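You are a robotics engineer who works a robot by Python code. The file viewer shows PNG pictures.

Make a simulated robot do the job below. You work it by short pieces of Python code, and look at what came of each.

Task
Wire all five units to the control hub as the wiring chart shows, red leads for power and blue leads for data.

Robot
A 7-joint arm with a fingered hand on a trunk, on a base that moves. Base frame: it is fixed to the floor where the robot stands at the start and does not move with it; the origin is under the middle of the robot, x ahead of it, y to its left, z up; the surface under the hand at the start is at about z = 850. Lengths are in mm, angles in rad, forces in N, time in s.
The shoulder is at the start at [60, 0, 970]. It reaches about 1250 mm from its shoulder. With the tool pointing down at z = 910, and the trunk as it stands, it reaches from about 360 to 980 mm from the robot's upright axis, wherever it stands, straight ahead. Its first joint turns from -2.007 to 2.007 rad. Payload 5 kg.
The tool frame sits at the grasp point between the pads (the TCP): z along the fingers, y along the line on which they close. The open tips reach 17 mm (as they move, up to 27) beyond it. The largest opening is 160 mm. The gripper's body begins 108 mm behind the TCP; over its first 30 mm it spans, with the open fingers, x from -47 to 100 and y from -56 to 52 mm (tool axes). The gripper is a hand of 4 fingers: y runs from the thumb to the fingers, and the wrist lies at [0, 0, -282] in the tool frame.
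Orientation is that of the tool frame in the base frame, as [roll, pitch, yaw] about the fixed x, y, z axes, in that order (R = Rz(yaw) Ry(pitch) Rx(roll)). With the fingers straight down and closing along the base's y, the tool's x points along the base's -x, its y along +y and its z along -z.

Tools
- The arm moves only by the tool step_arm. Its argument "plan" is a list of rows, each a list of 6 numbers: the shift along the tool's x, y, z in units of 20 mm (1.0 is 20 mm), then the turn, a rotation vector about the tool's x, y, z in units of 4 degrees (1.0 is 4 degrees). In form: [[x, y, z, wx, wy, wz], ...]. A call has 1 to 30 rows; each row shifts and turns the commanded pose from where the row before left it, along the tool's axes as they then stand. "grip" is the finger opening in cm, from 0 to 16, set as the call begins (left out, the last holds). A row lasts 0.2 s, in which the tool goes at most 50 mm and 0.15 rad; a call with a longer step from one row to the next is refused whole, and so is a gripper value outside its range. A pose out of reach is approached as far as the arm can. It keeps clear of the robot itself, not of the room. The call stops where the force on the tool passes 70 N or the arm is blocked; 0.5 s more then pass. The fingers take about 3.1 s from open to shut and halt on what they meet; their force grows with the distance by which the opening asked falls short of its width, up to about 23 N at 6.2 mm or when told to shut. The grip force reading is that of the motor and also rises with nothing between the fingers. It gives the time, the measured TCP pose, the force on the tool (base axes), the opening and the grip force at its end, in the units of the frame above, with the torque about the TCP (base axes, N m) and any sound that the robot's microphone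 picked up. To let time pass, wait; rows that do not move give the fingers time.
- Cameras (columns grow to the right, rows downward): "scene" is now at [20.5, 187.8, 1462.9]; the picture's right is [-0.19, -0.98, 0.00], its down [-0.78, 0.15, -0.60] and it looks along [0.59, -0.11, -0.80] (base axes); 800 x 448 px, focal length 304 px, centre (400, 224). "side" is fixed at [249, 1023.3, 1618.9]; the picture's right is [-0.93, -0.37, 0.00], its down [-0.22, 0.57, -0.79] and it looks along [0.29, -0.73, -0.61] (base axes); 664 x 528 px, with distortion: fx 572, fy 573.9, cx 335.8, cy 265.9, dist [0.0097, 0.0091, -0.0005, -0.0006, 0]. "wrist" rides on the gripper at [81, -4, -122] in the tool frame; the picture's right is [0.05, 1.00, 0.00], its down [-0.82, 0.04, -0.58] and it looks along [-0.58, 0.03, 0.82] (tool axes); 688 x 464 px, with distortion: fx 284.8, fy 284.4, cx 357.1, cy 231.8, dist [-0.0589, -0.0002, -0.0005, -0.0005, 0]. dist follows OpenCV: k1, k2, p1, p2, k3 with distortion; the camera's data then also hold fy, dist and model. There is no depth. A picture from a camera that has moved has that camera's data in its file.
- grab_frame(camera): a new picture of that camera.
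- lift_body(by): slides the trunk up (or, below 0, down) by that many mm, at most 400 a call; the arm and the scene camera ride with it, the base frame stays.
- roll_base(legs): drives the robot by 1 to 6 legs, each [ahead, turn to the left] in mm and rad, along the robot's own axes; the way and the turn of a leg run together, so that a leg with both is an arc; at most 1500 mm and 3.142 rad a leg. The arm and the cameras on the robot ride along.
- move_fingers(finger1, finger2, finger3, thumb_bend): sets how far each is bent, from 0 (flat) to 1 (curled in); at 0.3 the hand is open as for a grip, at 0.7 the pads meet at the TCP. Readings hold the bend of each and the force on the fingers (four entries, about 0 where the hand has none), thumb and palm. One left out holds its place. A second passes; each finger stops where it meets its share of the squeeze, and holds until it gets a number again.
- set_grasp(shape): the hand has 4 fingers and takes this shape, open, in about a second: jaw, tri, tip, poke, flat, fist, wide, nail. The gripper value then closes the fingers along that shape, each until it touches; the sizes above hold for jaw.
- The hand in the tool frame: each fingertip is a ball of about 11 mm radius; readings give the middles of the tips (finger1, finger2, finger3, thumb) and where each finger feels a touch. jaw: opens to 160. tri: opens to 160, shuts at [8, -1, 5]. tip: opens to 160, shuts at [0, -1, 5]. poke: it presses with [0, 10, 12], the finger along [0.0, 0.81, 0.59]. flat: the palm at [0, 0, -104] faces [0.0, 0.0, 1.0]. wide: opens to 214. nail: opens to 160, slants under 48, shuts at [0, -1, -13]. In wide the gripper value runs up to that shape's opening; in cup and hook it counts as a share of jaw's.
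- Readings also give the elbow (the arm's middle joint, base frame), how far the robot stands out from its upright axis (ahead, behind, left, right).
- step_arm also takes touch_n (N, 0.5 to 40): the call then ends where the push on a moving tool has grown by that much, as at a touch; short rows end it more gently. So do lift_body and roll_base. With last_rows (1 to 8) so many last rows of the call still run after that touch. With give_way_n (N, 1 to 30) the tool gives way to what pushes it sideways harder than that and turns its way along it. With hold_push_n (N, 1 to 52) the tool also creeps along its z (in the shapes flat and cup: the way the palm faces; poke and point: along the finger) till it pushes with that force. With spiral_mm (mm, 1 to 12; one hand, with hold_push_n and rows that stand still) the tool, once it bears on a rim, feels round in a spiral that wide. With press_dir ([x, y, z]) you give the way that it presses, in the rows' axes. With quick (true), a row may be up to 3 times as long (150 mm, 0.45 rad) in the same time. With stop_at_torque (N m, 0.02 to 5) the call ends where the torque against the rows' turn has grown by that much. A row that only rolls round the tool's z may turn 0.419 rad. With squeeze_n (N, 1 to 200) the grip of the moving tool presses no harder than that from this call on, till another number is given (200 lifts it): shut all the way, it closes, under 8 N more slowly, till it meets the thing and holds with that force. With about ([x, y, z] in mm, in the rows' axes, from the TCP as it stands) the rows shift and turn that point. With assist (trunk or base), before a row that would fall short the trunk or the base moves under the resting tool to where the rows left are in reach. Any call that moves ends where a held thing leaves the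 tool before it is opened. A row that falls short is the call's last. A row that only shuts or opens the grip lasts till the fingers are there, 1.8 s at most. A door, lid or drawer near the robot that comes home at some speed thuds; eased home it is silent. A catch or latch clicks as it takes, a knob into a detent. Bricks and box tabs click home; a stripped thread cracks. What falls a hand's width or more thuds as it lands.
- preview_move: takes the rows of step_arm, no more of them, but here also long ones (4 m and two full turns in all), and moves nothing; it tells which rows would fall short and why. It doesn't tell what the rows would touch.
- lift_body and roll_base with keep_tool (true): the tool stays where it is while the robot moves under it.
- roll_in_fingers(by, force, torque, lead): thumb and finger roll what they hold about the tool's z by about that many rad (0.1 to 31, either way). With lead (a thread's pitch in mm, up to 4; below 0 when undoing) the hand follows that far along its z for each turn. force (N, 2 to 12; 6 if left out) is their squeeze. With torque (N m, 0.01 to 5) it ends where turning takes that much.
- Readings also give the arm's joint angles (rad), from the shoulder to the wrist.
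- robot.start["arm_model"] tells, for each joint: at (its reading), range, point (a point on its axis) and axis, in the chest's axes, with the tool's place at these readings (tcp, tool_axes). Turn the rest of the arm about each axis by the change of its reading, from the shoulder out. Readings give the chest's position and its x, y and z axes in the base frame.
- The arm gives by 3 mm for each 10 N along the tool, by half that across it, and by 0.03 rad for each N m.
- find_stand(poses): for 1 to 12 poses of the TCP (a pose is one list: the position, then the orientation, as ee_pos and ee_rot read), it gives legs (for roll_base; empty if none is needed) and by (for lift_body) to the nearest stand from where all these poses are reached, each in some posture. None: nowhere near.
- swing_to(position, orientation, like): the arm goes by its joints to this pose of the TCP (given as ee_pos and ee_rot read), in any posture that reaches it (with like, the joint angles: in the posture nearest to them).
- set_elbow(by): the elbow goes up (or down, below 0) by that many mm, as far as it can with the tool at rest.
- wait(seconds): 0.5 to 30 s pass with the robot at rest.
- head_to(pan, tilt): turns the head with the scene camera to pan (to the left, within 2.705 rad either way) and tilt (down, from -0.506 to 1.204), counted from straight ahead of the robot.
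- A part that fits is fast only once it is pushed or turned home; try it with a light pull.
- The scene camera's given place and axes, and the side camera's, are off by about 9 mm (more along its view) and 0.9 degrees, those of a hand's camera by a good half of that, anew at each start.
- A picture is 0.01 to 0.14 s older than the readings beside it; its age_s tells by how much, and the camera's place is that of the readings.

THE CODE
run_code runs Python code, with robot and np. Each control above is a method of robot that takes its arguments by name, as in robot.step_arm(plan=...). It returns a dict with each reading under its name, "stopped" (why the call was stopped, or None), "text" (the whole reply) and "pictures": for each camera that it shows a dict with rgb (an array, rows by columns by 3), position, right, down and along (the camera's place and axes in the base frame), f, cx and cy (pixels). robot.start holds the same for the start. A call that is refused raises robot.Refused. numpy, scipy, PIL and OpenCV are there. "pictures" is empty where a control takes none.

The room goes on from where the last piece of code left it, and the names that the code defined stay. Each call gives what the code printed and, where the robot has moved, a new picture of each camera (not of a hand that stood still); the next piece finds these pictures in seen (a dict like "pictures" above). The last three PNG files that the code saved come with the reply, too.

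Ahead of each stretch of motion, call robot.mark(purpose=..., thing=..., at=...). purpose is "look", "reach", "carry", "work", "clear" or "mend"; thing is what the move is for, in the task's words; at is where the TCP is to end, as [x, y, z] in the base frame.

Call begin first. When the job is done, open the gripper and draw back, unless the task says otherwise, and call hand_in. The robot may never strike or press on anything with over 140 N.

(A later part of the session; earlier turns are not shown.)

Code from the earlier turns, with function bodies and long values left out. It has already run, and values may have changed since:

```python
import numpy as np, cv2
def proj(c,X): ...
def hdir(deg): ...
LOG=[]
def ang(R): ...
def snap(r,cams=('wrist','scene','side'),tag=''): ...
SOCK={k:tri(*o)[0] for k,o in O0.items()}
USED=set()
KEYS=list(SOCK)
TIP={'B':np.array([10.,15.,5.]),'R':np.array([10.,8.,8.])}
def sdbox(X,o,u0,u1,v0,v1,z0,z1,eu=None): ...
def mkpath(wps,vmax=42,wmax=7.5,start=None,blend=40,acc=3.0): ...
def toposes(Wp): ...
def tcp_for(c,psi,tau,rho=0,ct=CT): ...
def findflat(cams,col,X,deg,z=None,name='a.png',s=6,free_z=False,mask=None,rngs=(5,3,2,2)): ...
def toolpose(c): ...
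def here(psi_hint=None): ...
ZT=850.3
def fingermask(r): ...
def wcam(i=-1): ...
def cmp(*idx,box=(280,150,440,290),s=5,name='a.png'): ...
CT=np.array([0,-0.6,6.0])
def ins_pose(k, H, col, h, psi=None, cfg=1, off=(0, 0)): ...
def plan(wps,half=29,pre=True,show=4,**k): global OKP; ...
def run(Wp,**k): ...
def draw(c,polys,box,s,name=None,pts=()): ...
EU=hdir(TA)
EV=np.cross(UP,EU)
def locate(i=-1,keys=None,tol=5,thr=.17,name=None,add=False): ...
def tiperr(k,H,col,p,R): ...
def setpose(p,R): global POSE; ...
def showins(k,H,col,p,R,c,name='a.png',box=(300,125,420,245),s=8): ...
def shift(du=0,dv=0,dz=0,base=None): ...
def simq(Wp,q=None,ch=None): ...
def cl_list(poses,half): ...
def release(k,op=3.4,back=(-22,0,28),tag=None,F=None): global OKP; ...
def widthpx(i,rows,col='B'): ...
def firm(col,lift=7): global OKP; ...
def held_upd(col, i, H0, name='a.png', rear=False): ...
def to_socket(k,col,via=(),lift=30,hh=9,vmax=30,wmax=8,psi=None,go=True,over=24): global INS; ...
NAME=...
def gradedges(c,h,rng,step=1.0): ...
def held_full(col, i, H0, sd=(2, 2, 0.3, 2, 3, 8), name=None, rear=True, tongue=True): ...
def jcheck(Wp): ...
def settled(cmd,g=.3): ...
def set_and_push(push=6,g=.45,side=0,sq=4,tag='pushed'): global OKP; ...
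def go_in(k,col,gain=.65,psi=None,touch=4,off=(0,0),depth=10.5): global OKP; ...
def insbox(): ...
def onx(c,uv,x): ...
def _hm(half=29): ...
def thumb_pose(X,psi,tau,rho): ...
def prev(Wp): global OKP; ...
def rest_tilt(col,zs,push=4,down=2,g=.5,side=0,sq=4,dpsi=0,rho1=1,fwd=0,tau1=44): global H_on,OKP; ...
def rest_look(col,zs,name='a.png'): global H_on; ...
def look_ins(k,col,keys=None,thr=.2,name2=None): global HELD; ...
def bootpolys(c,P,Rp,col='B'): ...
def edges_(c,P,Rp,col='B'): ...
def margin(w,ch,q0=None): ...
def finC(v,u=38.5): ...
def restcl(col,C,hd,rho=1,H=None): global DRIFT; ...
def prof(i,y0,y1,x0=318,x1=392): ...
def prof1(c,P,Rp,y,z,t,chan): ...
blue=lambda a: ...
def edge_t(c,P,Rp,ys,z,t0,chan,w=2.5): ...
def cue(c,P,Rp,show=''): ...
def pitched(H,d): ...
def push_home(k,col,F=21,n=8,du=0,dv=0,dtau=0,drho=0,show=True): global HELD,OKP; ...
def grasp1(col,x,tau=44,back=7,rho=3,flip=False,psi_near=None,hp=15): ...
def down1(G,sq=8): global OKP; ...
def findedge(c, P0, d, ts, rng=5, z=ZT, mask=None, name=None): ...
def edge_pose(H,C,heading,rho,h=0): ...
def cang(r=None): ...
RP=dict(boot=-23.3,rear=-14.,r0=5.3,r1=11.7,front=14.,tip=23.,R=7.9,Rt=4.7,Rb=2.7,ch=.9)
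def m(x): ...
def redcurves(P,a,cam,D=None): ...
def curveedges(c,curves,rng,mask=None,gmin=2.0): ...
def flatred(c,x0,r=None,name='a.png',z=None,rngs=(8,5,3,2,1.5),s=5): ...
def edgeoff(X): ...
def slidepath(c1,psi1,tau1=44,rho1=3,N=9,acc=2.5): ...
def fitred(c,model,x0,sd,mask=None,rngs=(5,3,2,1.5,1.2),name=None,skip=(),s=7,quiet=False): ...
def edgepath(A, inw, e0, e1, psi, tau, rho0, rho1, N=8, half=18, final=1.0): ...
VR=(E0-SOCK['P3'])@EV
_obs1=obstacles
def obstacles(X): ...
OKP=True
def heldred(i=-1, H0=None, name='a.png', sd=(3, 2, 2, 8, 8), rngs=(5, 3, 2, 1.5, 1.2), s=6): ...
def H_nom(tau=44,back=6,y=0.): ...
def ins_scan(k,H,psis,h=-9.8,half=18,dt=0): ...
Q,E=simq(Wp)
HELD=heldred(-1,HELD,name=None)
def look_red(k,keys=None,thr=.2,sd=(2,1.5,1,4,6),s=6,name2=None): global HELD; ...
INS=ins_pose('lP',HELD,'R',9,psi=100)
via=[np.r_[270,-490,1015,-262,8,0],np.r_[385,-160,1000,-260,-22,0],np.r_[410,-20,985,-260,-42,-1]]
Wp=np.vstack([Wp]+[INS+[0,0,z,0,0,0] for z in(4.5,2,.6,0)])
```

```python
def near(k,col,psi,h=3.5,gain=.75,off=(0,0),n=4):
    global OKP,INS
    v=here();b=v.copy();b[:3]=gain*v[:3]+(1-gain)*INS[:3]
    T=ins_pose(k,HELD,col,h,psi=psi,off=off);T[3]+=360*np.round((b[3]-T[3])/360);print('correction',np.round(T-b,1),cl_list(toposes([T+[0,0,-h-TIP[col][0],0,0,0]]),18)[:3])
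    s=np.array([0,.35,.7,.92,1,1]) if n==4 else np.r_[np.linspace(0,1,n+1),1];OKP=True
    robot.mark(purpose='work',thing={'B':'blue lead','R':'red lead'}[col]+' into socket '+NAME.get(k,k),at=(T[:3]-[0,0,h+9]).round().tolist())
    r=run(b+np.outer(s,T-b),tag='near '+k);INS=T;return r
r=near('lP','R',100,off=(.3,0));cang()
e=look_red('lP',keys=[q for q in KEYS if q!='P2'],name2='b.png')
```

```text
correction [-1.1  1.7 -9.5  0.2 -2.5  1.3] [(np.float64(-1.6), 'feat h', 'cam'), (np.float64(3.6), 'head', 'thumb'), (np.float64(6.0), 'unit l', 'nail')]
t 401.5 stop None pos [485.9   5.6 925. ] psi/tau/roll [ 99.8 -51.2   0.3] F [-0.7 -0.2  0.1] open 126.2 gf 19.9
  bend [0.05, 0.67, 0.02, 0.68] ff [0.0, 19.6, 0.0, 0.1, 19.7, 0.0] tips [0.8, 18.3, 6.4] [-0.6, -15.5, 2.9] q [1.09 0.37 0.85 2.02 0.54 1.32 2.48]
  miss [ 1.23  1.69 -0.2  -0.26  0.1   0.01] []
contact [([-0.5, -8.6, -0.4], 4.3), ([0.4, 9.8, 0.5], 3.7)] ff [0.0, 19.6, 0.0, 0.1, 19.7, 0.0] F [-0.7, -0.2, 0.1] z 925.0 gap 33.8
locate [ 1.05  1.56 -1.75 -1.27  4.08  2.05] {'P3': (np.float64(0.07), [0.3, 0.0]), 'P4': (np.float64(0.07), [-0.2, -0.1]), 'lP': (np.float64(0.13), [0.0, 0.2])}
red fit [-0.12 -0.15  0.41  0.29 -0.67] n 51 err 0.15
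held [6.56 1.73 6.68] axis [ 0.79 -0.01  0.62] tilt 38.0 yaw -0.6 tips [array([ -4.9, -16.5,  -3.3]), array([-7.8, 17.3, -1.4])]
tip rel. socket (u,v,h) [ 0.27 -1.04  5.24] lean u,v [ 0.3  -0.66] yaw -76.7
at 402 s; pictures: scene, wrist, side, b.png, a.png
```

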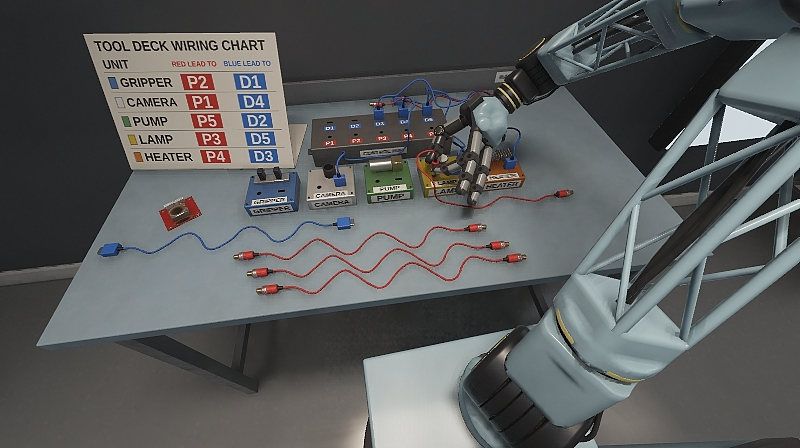

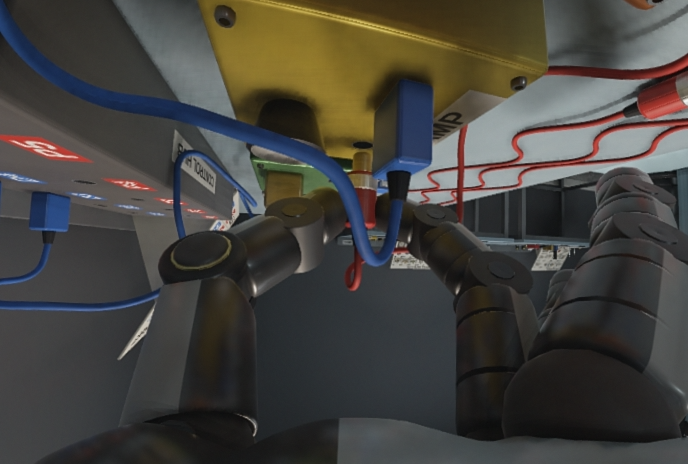

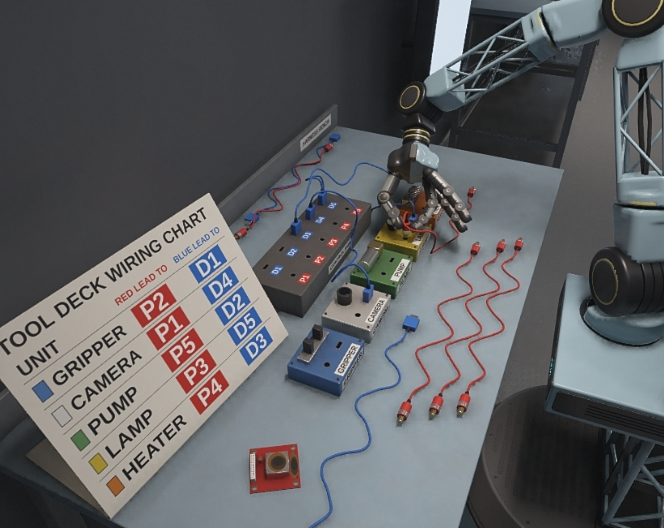

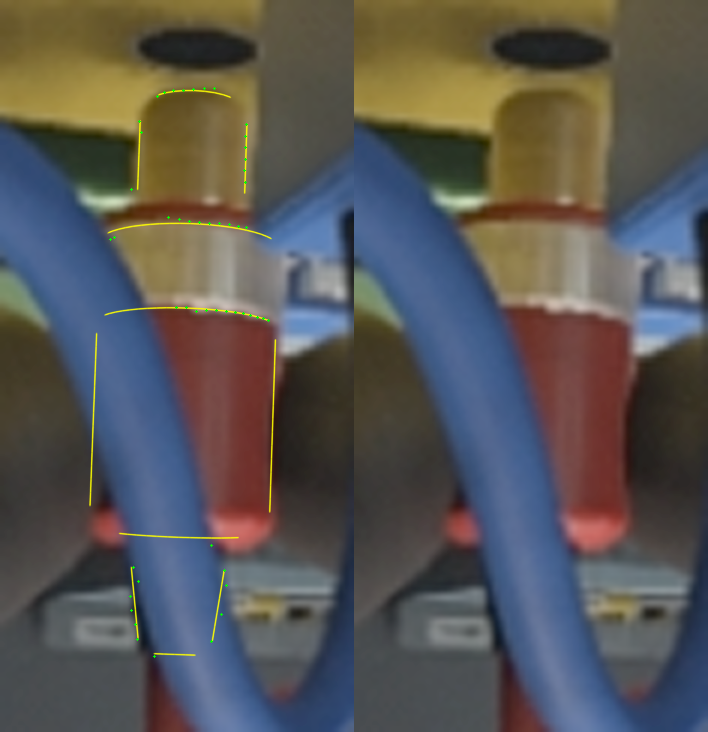

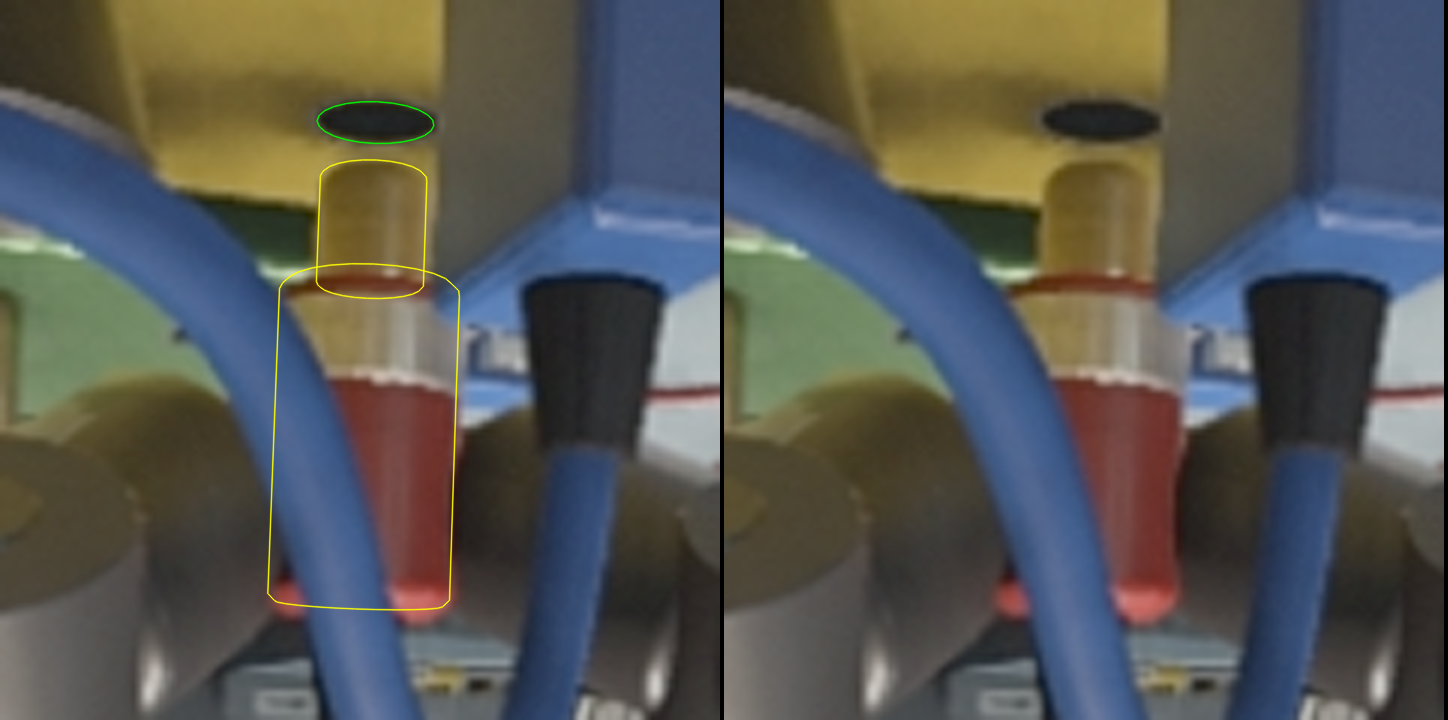

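```python
def resid(c,P,a,mask=None):
    cv=[q for q in redcurves(P,a,c['position']) if q[0]!='ringside'];obs=curveedges(c,cv,2,mask);out={}
    for i,j,q,n,w in obs:
        nm,X=cv[i];x=X[j];rad=(x-P)-((x-P)@a)*a;d=a if nm in('ring0','ring1','tipend','rearend','bootend') else rad/np.linalg.norm(rad)
        out.setdefault(nm,[]).append(((q-proj(c,x))@n)/((proj(c,x+d)-proj(c,x))@n))
    return {k:round(float(np.median(v)),2) for k,v in out.items()}
for j,l in enumerate(LOG):
    if j>=127 and l['tag'] in('hover','down','caged','edge'):
        c=wcam(j);p,R=toolpose(l['wrist']);hd=ang(R)[0]+181;X=p+R@CT+6*hdir(hd)
        x=fitred(c,lambda x:(np.r_[x[:2],ZT+7.9],hdir(x[2])),[X[0],X[1],hd],[20,20,30],mask=fingermask(l['r']),skip=('ringside',),rngs=(8,5,3,2,1.5),quiet=True)
        print(j,l['tag'],np.round(x,1),resid(c,np.r_[x[:2],ZT+7.9],hdir(x[2]),fingermask(l['r'])))
print(RP)
```

```text
127 hover [ 763.8 -378.8  266.5] {'body': -0.24, 'tipside': -0.13, 'ring0': 0.14, 'ring1': -0.12, 'tipend': -0.38, 'rearend': 0.09, 'bootend': 0.04, 'bootside': 0.03}
128 down [ 762.5 -380.1  265.9] {'body': 0.12, 'tipside': -0.4, 'ring0': 0.09, 'ring1': 0.02, 'tipend': -0.13, 'rearend': -0.14, 'bootend': -0.56, 'bootside': 0.05}
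132 down [ 763.  -379.3  265.3] {'body': -0.17, 'tipside': 0.05, 'ring0': -0.4, 'ring1': 0.18, 'tipend': 0.27, 'rearend': -0.01, 'bootend': 0.19, 'bootside': -0.02}
136 down [ 764.9 -388.3  268.2] {'body': 0.13, 'tipside': -0.2, 'ring0': 0.09, 'ring1': -0.01, 'tipend': -0.16, 'rearend': -0.12, 'bootend': -0.61, 'bootside': 0.06}
137 caged [ 764.8 -387.9  268.3] {'body': -0.3, 'tipside': -0.13, 'ring0': 0.09, 'ring1': -0.04, 'tipend': -0.45, 'rearend': 0.13, 'bootend': -0.44, 'bootside': 0.05}
138 caged [ 761.6 -387.4  274.5] {'tipside': -0.05, 'ring0': 0.13, 'ring1': 0.02, 'tipend': -0.31, 'rearend': -0.02, 'bootend': -0.27, 'bootside': -0.06}
141 edge [ 614.5 -538.3  364.7] {'body': -0.43, 'tipside': -0.31, 'ring0': -0.04, 'ring1': 0.25, 'rearend': -1.12, 'bootend': -0.46, 'bootside': -0.19}
{'boot': -24.6, 'rear': -14.0, 'r0': 4.1, 'r1': 11.2, 'front': 14.0, 'tip': 23.8, 'R': 7.8, 'Rt': 4.7, 'Rb': 3.05, 'ch': 0.9, 'Ra': 4.45}
at 402 s; pictures: none, as the robot has not moved
```

```python
RP.update(boot=-25.1,tip=23.65,rear=-14.4,r0=4.15,R=7.85)
def centred(H,r=None):
    # put the axis through the middle between the tips, as the touch says
    a=H[1][:,0];n=np.cross(a,[0,1.,0]);n/=np.linalg.norm(n);m=np.array([0,H[0][1],4.4]);return H[0]+((m-H[0])@n)*n,H[1]
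for j in(-4,-3,-2,-1):
    print(LOG[j]['tag']);H=heldred(j,centred(HELD),name=None,sd=(2,1.5,.5,4,6),rngs=(3,2,1.5,1.2))
HELD=H
p,R,c=locate(-1,[q for q in KEYS if q!='P2'],thr=.2);setpose(p,R);tiperr('lP',HELD,'R',p,R)
```

```text
firm
red fit [ 0.2  -0.27  0.21 -4.21  2.17] n 94 err 0.10
held [5.23 2.4  8.48] axis [0.76 0.06 0.64] tilt 40.2 yaw 3.7 tips [array([ -3.7, -16.2,  -1.3]), array([-9.2, 17.3,  0.5])]
drawn out
red fit [ 0.32 -0.08  0.04 -1.31  2.22] n 84 err 0.22
held [5.32 1.93 8.77] axis [0.76 0.01 0.65] tilt 40.2 yaw 0.7 tips [array([ -4.8, -16.4,  -1.1]), array([-8.5, 17.3,  0.7])]
hover lP
red fit [ 0.65  0.13  0.11 -0.01 -1.81] n 51 err 0.16
held [5.83 1.6  8.6 ] axis [ 0.81 -0.01  0.59] tilt 36.2 yaw -0.5 tips [array([ -5.5, -16.7,  -1.2]), array([-8.4, 17.2,  0.8])]
near lP
red fit [ 0.11 -0.18  0.12 -0.17  2.49] n 59 err 0.43
held [5.22 1.92 8.64] axis [ 0.76 -0.01  0.65] tilt 40.5 yaw -0.4 tips [array([ -4.9, -16.3,  -1.2]), array([-8. , 17.5,  0.6])]
locate [ 1.05  1.56 -1.75 -1.27  4.08  2.05] {'P3': (np.float64(0.07), [0.3, 0.0]), 'P4': (np.float64(0.07), [-0.2, -0.1]), 'lP': (np.float64(0.13), [0.0, 0.2])}
tip rel. socket (u,v,h) [-0.77  2.22  5.07] lean u,v [-0.44  1.73] yaw -76.7
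at 402 s; pictures: none, as the robot has not moved
```

```python
def settilt(H,deg):
    a=H[1][:,0];t=np.degrees(np.arctan2(a[2],abs(a[0])));best=None
    for s in(1,-1):
        Hn=pitched(H,s*(deg-t));a=Hn[1][:,0];e=abs(np.degrees(np.arctan2(a[2],abs(a[0])))-deg)
        if best is None or e<best[0]: best=(e,Hn)
    return best[1]
HELD=settilt(HELD,38.7);e=tiperr('lP',HELD,'R',p,R)
def dive(k,col,e,depth=9,touch=3.5,g=1.0):
    global OKP
    b=here();T=shift(-g*e[0],-g*e[1],0,b);OKP=True
    zs=np.arange(-max(e[2]-3.2,0),-e[2]-depth,-1.3)
    W=np.array([b,shift(-.6*g*e[0],-.6*g*e[1],zs[0]*.5,b)]+[T+[0,0,z,0,0,0] for z in zs])
    r=run(W,tag='in '+k,touch_n=touch);cang()
    p,R,c=locate(-1,[q for q in KEYS if q!=k],thr=.25);setpose(p,R);e=tiperr(k,HELD,col,p,R);showins(k,HELD,col,p,R,c,s=6,box=insbox());return e
e=dive('lP','R',e)
```

```text
tip rel. socket (u,v,h) [-0.56  1.31  5.1 ] lean u,v [-0.02 -0.03] yaw -76.7
t 403.8 stop stopped in row 9: the force on the tool changed by as much as was asked; the commanded pose now lies on the row's line, as far along as the tool got pos [486.3   4.6 916.4] psi/tau/roll [ 99.8 -51.2   0.3] F [ 0.   0.3 -2.8] open 126.2 gf 19.9
  bend [0.05, 0.67, 0.02, 0.68] ff [0.0, 19.9, 0.1, 0.0, 19.7, 0.0] tips [0.8, 18.3, 6.4] [-0.6, -15.5, 2.9] q [1.08 0.39 0.84 2.03 0.54 1.31 2.48]
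  miss [ 1.1   3.    4.21 -0.28  0.1  -0.11] []
contact [([-0.6, -7.5, 0.4], 5.5), ([1.3, 9.8, 0.3], 7.8)] ff [0.0, 19.9, 0.1, 0.0, 19.7, 0.0] F [0.0, 0.3, -2.8] z 916.4 gap 33.8
locate [-0.13 -0.29  0.98 -0.77 -1.86  0.13] {'P3': (np.float64(0.11), [-0.4, 0.1]), 'P4': (np.float64(0.07), [0.1, -0.0])}
tip rel. socket (u,v,h) [ 1.16  4.11 -4.53] lean u,v [ 0.09 -0.06] yaw -77.1
at 404 s; pictures: scene, wrist, side, a.png
```

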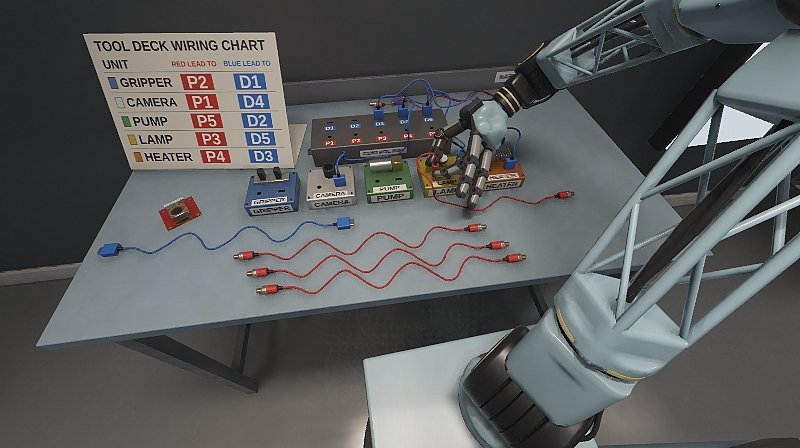

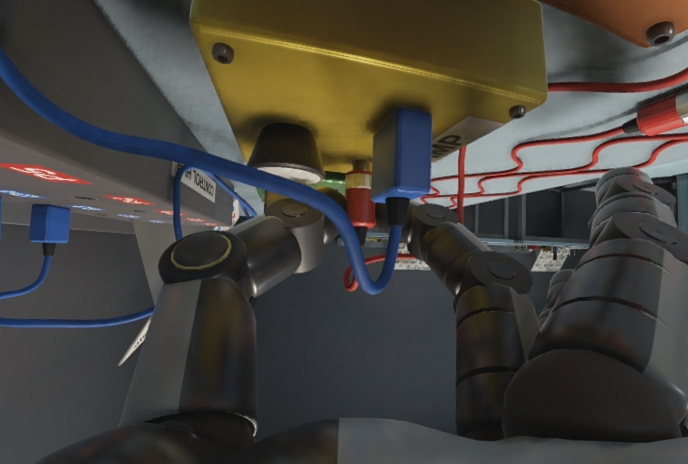

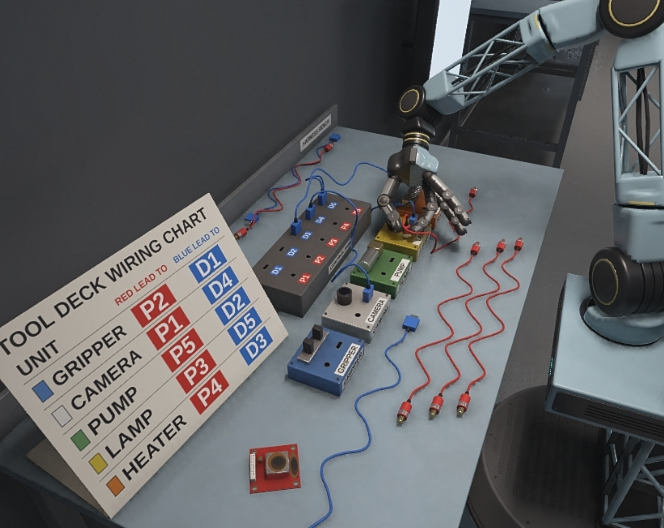

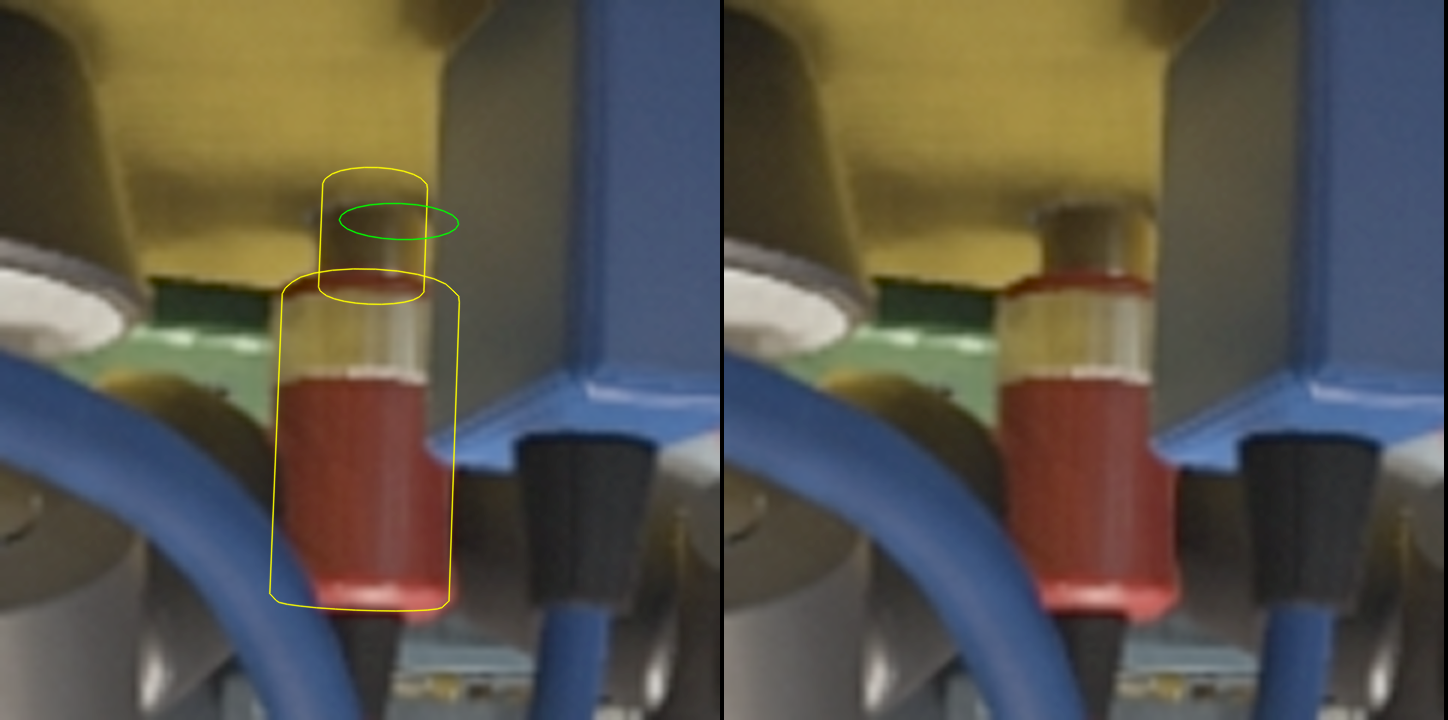

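```python
e=push_home('lP','R',F=19,dtau=4,show=False);cang()
cmp(-2,-1,box=(300,125,420,260),s=5)
```

```text
t 405.7 stop None pos [486.7   6.4 909. ] psi/tau/roll [ 99.9 -47.8   0.2] F [-2.25  3.96 13.14] open 125.9 gf 22.1
  bend [0.05, 0.67, 0.02, 0.68] ff [0.1, 23.1, 0.0, 0.0, 20.7, 0.0] tips [0.8, 18.3, 6.4] [-0.6, -15.5, 2.9] q [1.06 0.36 0.83 2.04 0.51 1.27 2.49]
  miss [ 0.78 -1.49 -8.09  0.22 -0.51 -0.2 ] []
[-3.1, 4.4, 17.9] [None, [-0.3, 10.0, 5.5], None, [-0.1, -6.4, 2.9]] sank 7.4
locate [ 0.49  0.24 -0.91 -0.91  2.71 -0.68] {'P3': (np.float64(0.11), [0.6, 0.1]), 'P4': (np.float64(0.07), [-0.1, -0.0])}
tip rel. socket (u,v,h) [  1.33   0.56 -12.66] lean u,v [ 1.1  -3.36] yaw -76.7
contact [([-1.1, -8.3, -0.9], 9.7), ([0.5, 9.1, 0.0], 3.1)] ff [0.1, 23.1, 0.0, 0.0, 20.7, 0.0] F [-3.1, 4.4, 17.9] z 909.0 gap 33.8
at 406 s; pictures: scene, wrist, side, a.png
```

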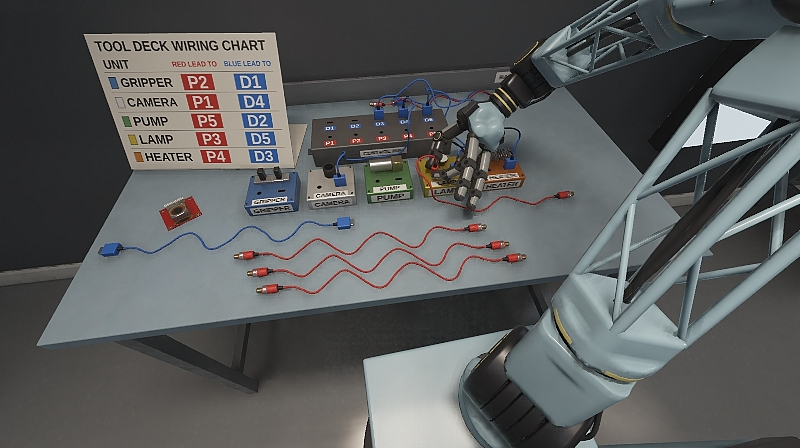

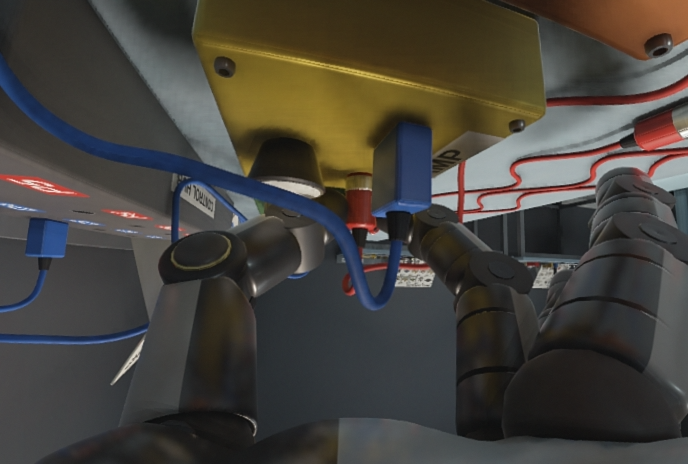

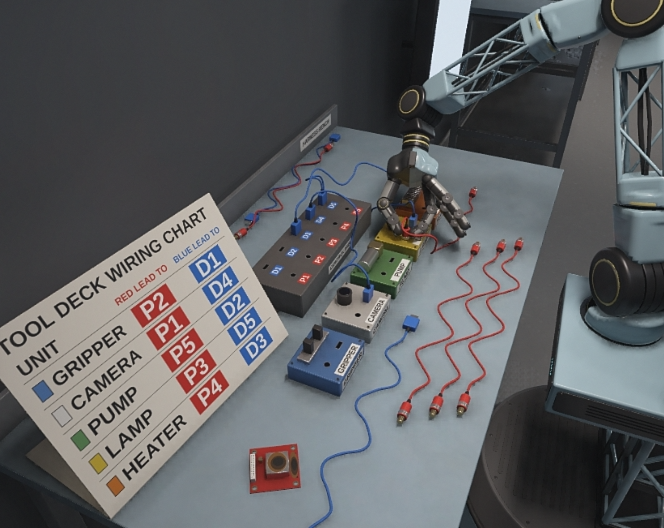

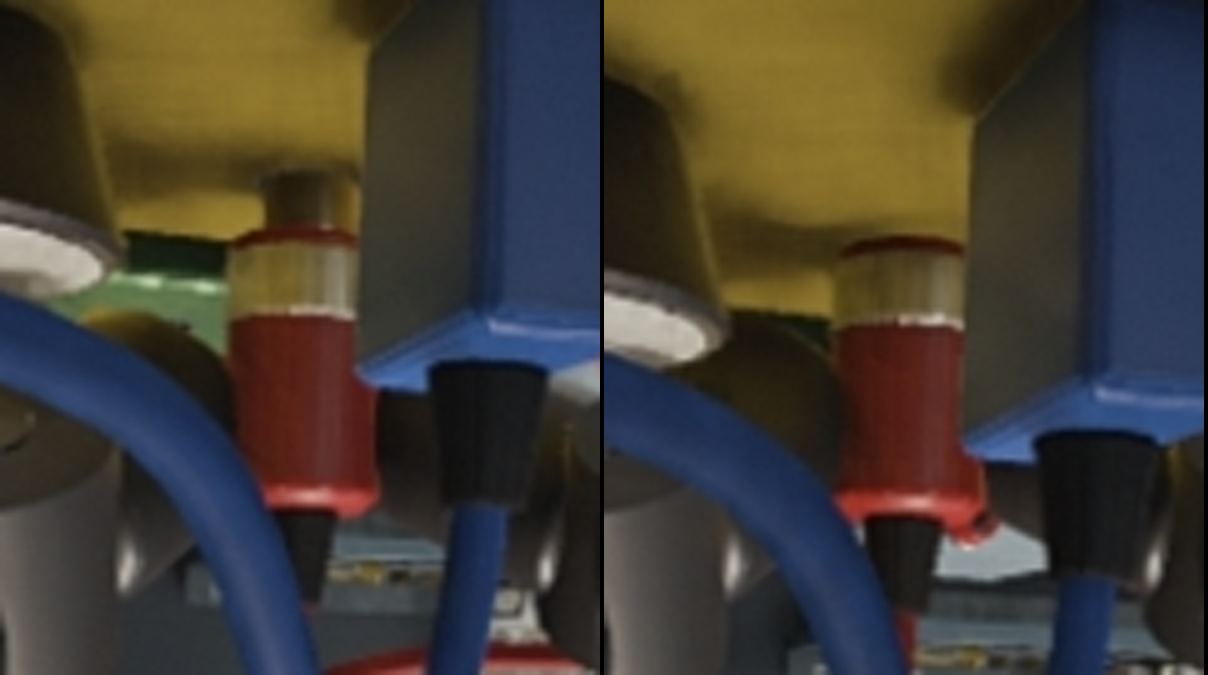

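```python
r=release('lP',op=2.4,back=(0,-10,48))
U0=set(USED)
def Hn2(tilt,flip): 
    t=np.radians(tilt);a=np.array([(-1 if flip else 1)*np.cos(t),0,np.sin(t)]);w=np.array([0,-1.,0]);return np.array([0,0,4.5])+6*a,np.array([a,w,np.cross(a,w)]).T
def best(k,tilt,flip,col='R',step=10):
    H=Hn2(tilt,flip);out=[]
    for ps in range(-180,180,step):
        I=ins_pose(k,H,col,-9.8,psi=ps);l=[q for q in cl_list(toposes([I]),18) if not(q[2]=='nail' and q[1] in('hub','unit '+k[0]))];out.append((float(l[0][0]),ps,int(round(I[3]+180)%360-180),l[0][1],l[0][2]))
    return out
USED|={'pD','gD','D1','D2'}
for k in('hP','pP','cP','gP'):
    for tilt in(45,62):
        for flip in(False,True):
            o=best(k,tilt,flip);print(k,tilt,'flip' if flip else 'norm',[(q[2],q[0]) for q in o if q[0]>2.5])
USED.clear();USED|=U0
```

```text
unloaded [-2.6, 1.8, 0.4]
open 25.6 [0.0, 0.0, 0.0, 0.0, 0.0, 0.0] [0.5, 0.2, -1.0]
t 409.3 stop None pos [487.9  -4.9 958.4] psi/tau/roll [ 99.7 -47.4   0.1] F [ 0.3 -0.7  0.5] open 24.4 gf 0.0
  bend [0.01, 0.64, 0.01, 0.64] ff [0.0, 0.1, 0.0, 0.1, 0.0, 0.0] tips [0.1, 23.1, 6.3] [0.1, -24.6, 3.7] q [1.09 0.29 0.82 1.98 0.53 1.39 2.5 ]
  miss [-0.16 -0.35  0.6  -0.09  0.19 -0.03] []
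hP 45 norm []
hP 45 flip [(150, 3.5), (160, 4.2)]
hP 62 norm [(-160, 4.6)]
hP 62 flip [(150, 5.4), (-140, 3.0)]
pP 45 norm []
pP 45 flip [(160, 4.2)]
pP 62 norm []
pP 62 flip [(150, 4.2)]
cP 45 norm [(-90, 7.7), (-80, 4.5), (120, 3.0)]
cP 45 flip [(80, 3.7), (90, 4.7), (100, 6.0), (110, 8.8), (120, 12.7), (130, 13.1), (140, 11.8), (150, 8.6), (160, 4.2)]
cP 62 norm [(-90, 7.6), (-80, 10.5), (-70, 13.1), (-60, 3.7), (110, 6.4), (120, 8.0), (130, 5.2)]
cP 62 flip [(80, 3.2), (90, 5.9), (100, 7.7), (110, 10.7), (120, 14.6), (130, 14.4), (140, 11.1), (150, 6.7), (-50, 3.4)]
gP 45 norm [(-40, 3.0), (-30, 5.5), (-20, 4.3)]
gP 45 flip [(160, 4.3)]
gP 62 norm [(-40, 3.3), (-30, 5.8)]
gP 62 flip [(150, 3.0)]
at 410 s; pictures: scene, wrist, side
```

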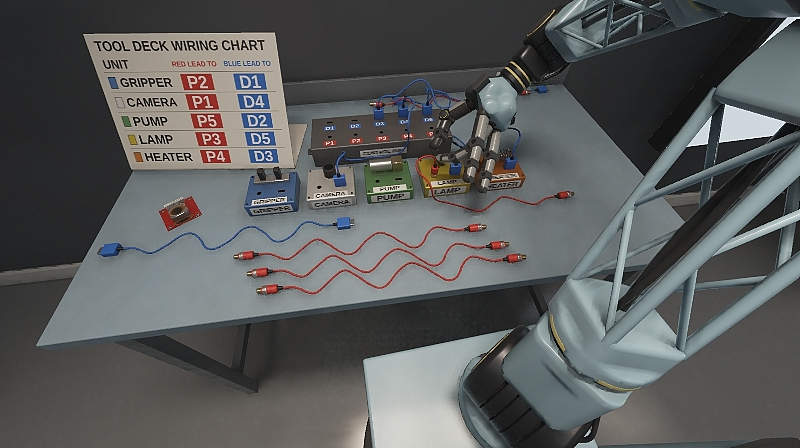

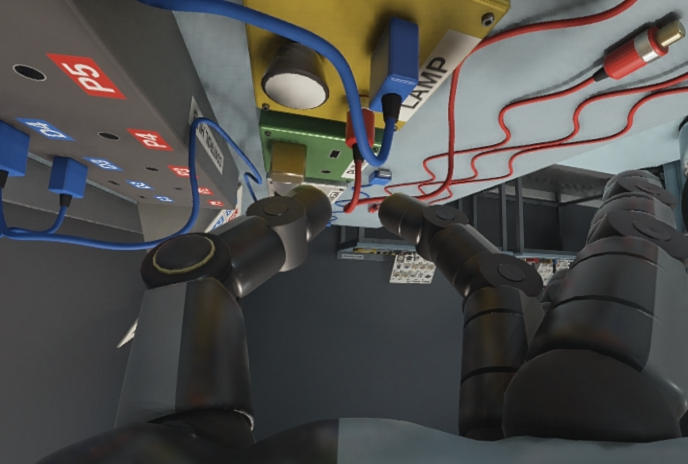

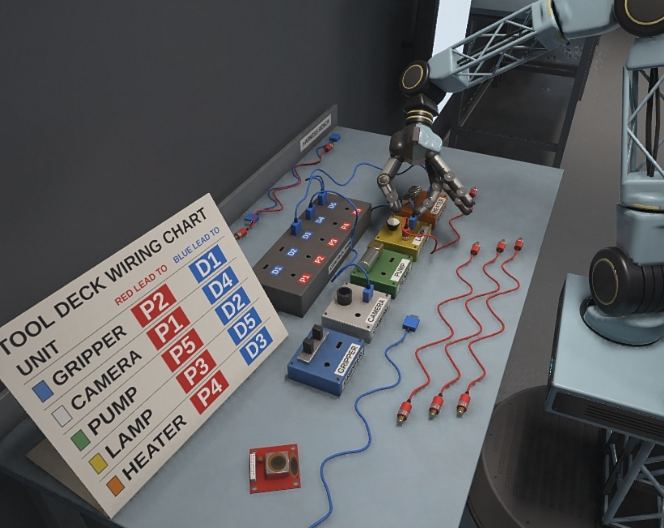

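```python
j=136;c=wcam(j);xb=findflat([c],'B',(835,-460),-92,name='a.png',s=5,rngs=(8,5,3,2,2))
j2=132;xb2=findflat([wcam(127)],'B',(835,-460),-92,name=None,rngs=(8,5,3,2,2))
xr5=flatred(wcam(136),[827,-391,-98],r=LOG[136]['r'],name=None)
B0=SOCK['P3']+255*EU;B0=B0+((np.r_[xb[:2],0]-B0)@EV)*EV;B0[2]=ZT;print(B0)
o,pts=findedge(c,B0,EV,np.arange(-60,61,20),rng=9)
draw(c,[],(100,0,300,260),4,'b.png',pts=pts)
```

```text
plug [ 835.68 -462.25  -90.53] err 0.53 [152]
plug [ 835.64 -460.72  -88.55] err 0.54 [123]
red fit [ 827.73 -393.18  -97.7 ] n 85 err 0.10
[ 863.35 -463.86  850.3 ]
edge offsets [-7.  -7.1 -7.  -7.2 -7.1 -7.3 -6.9]
at 410 s; pictures: a.png, b.png
```

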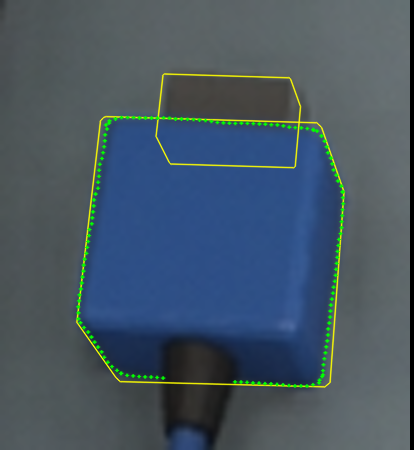

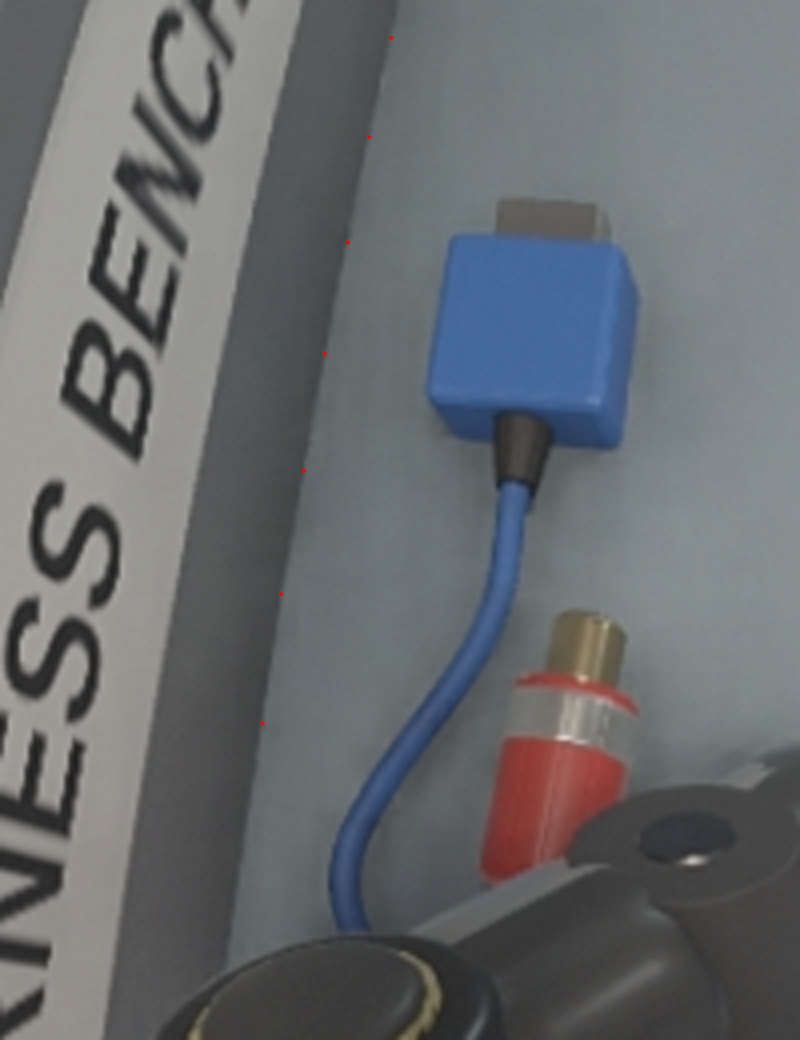

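```python
def obstacles(X):
    o=_obs1(X);o['table']=sdbox(X,SOCK['P3'],-425,270,VR,690,ZT-30,ZT);o['board']=sdbox(X,SOCK['P3'],261.5,285,VR,690,ZT,ZT+72);o['wall']=sdbox(X,SOCK['P3'],280,400,-2000,2000,0,3000);return o
F2=np.array([0,30.,5.5]);xb=np.array([835.7,-461.5,-90.])
def rakepose(xb,h=23.6,beyond=2): return tcp_for(np.r_[xb[:2],ZT+h]-5*hdir(xb[2])+(13+beyond)*hdir(xb[2]+90),-184.5,40,0,F2)
K=rakepose(xb);print(K,cl_list(toposes([K]),31)[:4])
via=[here()+[0,-25,55,0,0,0],np.r_[600,-260,1060,-230,-5,0],K+[-45,10,95,-3,-6,0],K+[-3,0,28,0,0,0]]
Wp=plan(via,31,vmax=42,wmax=8,blend=45);jcheck(Wp)
robot.mark(purpose='reach',thing='blue lead by the backboard',at=K[:3].round().tolist())
r=run(Wp,tag='hover rake',grip=3.9,squeeze_n=200)
c=wcam(-1);xb=findflat([c],'B',xb[:2],xb[2],name='a.png',s=5,mask=fingermask(r),rngs=(8,5,3,2,2))
o,pts=findedge(c,B0+7*EU,EV,np.arange(-60,61,20),rng=6,mask=fingermask(r))
```

```text
[ 849.53 -426.32  878.11 -184.5    40.      0.  ] [(np.float64(-0.6), 'board', 'f1'), (np.float64(7.5), 'table', 'f3'), (np.float64(17.9), 'wall', 'f1'), (np.float64(251.6), 'unit h', 'body')]
clear: board/nail 6.7@20, board/f1 7.7@20, board/thumb 9.7@20, board/f2 11.2@20
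20 rows; every row is in reach
joint margins [0.84 0.58 1.65 0.59 2.29 0.4  0.47] j2min 0.27 ikerr 0.000 end [ 1.09  0.81  0.91  1.36 -0.57  0.58  1.46]
t 414.1 stop None pos [ 846.2 -423.7  906.3] psi/tau/roll [175.9  39.5   0. ] F [0.8 0.3 0.2] open 38.6 gf 0.0
  bend [0.01, 0.6, 0.01, 0.61] ff [0.0, 0.1, 0.2, 0.0, 0.0, 0.0] tips [-0.1, 29.9, 6.3] [0.0, -31.9, 3.9] q [ 1.15  0.91  1.11  1.36 -0.83  0.66  1.61]
  miss [ 0.58  4.74  0.48  0.38 -0.42 -0.13] []
plug [ 834.36 -460.42  -93.47] err 0.24 [76]
edge offsets [-5.7 -3.2 -5.7 -3.6 -5.7 -3.5 -3.5]
at 414 s; pictures: scene, wrist, side, a.png
```

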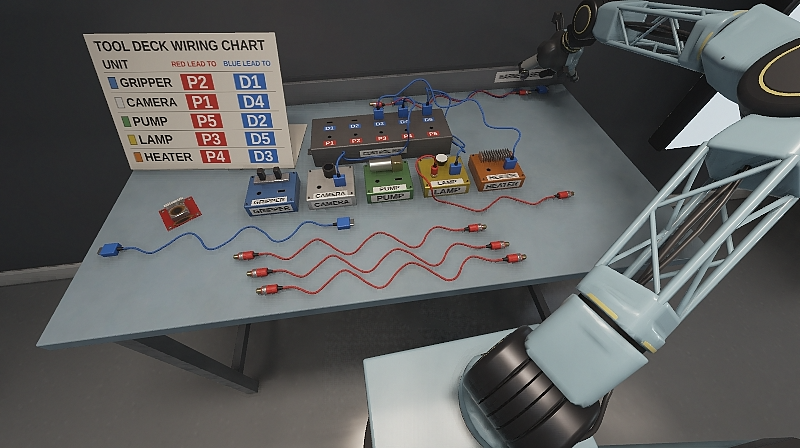

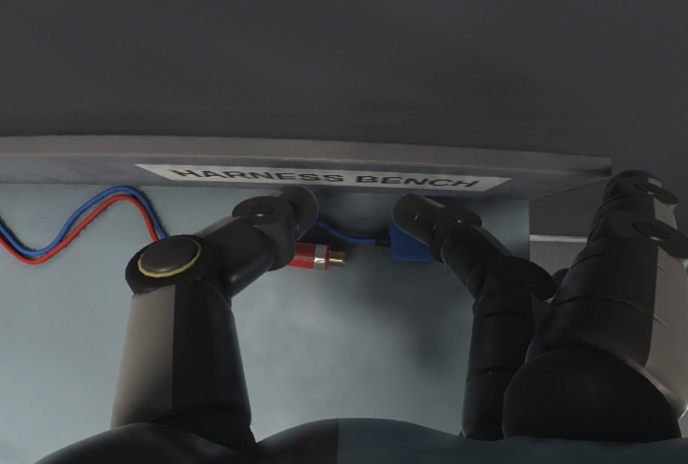

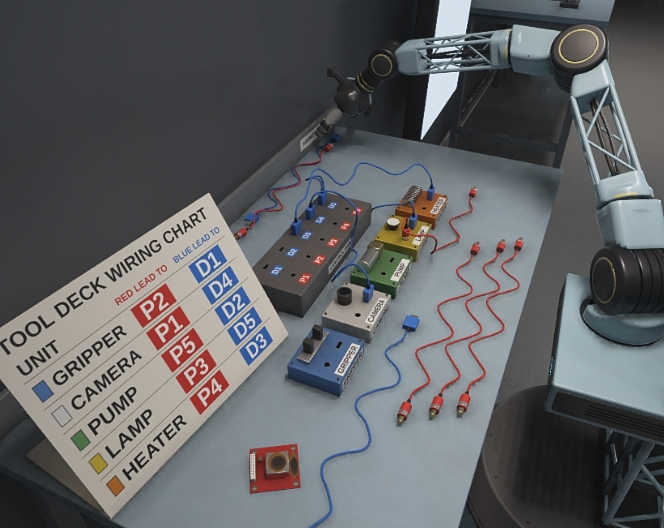

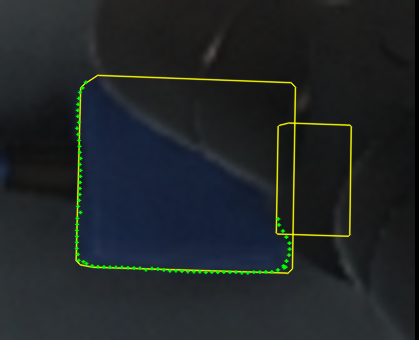

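```python
xb[2]=-91.5;settled(Wp[-1],.6)
K=tcp_for(np.r_[xb[:2],ZT+23.0]-5*hdir(xb[2])+15*hdir(xb[2]+90),-186.5,40,0,F2);print(K,cl_list(toposes([K]),31)[:3])
OKP=True;A=mkpath([K+[0,0,14,0,0,0],K+[0,0,4.5,0,0,0]],vmax=11,blend=6,acc=2)
r=run(A,pics=False,quiet=True)
r=run(np.array([K+[0,0,4.5-k*1.2,0,0,0] for k in range(6)]),pics=False,touch_n=1.5,quiet=True);print(r['stopped'],r.get('touch'),here()-K,r['force'])
snap(r,cams=('wrist',),tag='rake down')
robot.mark(purpose='work',thing='blue lead: rake its plug away from the backboard',at=shift(-66)[:3].round().tolist())
b=here();r=run(mkpath([shift(-66,0,-.5,b)],vmax=13,acc=2.5),tag='raked');print(r.get('touch'))
cmp(-2,-1,box=(230,160,470,300),s=4)
```

```text
[ 849.37 -425.61  877.51 -186.5    40.      0.  ] [(np.float64(2.7), 'board', 'nail'), (np.float64(6.9), 'table', 'f3'), (np.float64(21.2), 'wall', 'nail')]
stopped in row 5: the force on the tool changed by as much as was asked; the commanded pose now lies on the row's line, as far along as the tool got [None, [-8.5, 30.2, 11.1], None, None] [ 2.37  1.11 -0.02  0.36  0.27 -0.02] [0.3, 0.4, 2.3]
t 418.7 stop None pos [ 783.8 -420.3  877. ] psi/tau/roll [173.5  40.5  -0.1] F [ 1.4 -0.9  4.5] open 39.5 gf 0.1
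  bend [0.01, 0.61, 0.01, 0.6] ff [0.1, 0.8, 0.0, 0.0, 4.0, 0.0] tips [-0.3, 27.9, 6.1] [0.0, -31.9, 3.9] q [ 1.26  0.81  1.06  1.59 -0.82  0.49  1.68]
  miss [ 0.07 -0.47 -0.08 -0.18  0.09 -0.21] []
[None, [-8.7, 28.6, 10.6], None, [-10.5, -32.9, 8.1]]
at 419 s; pictures: scene, wrist, side, a.png
```

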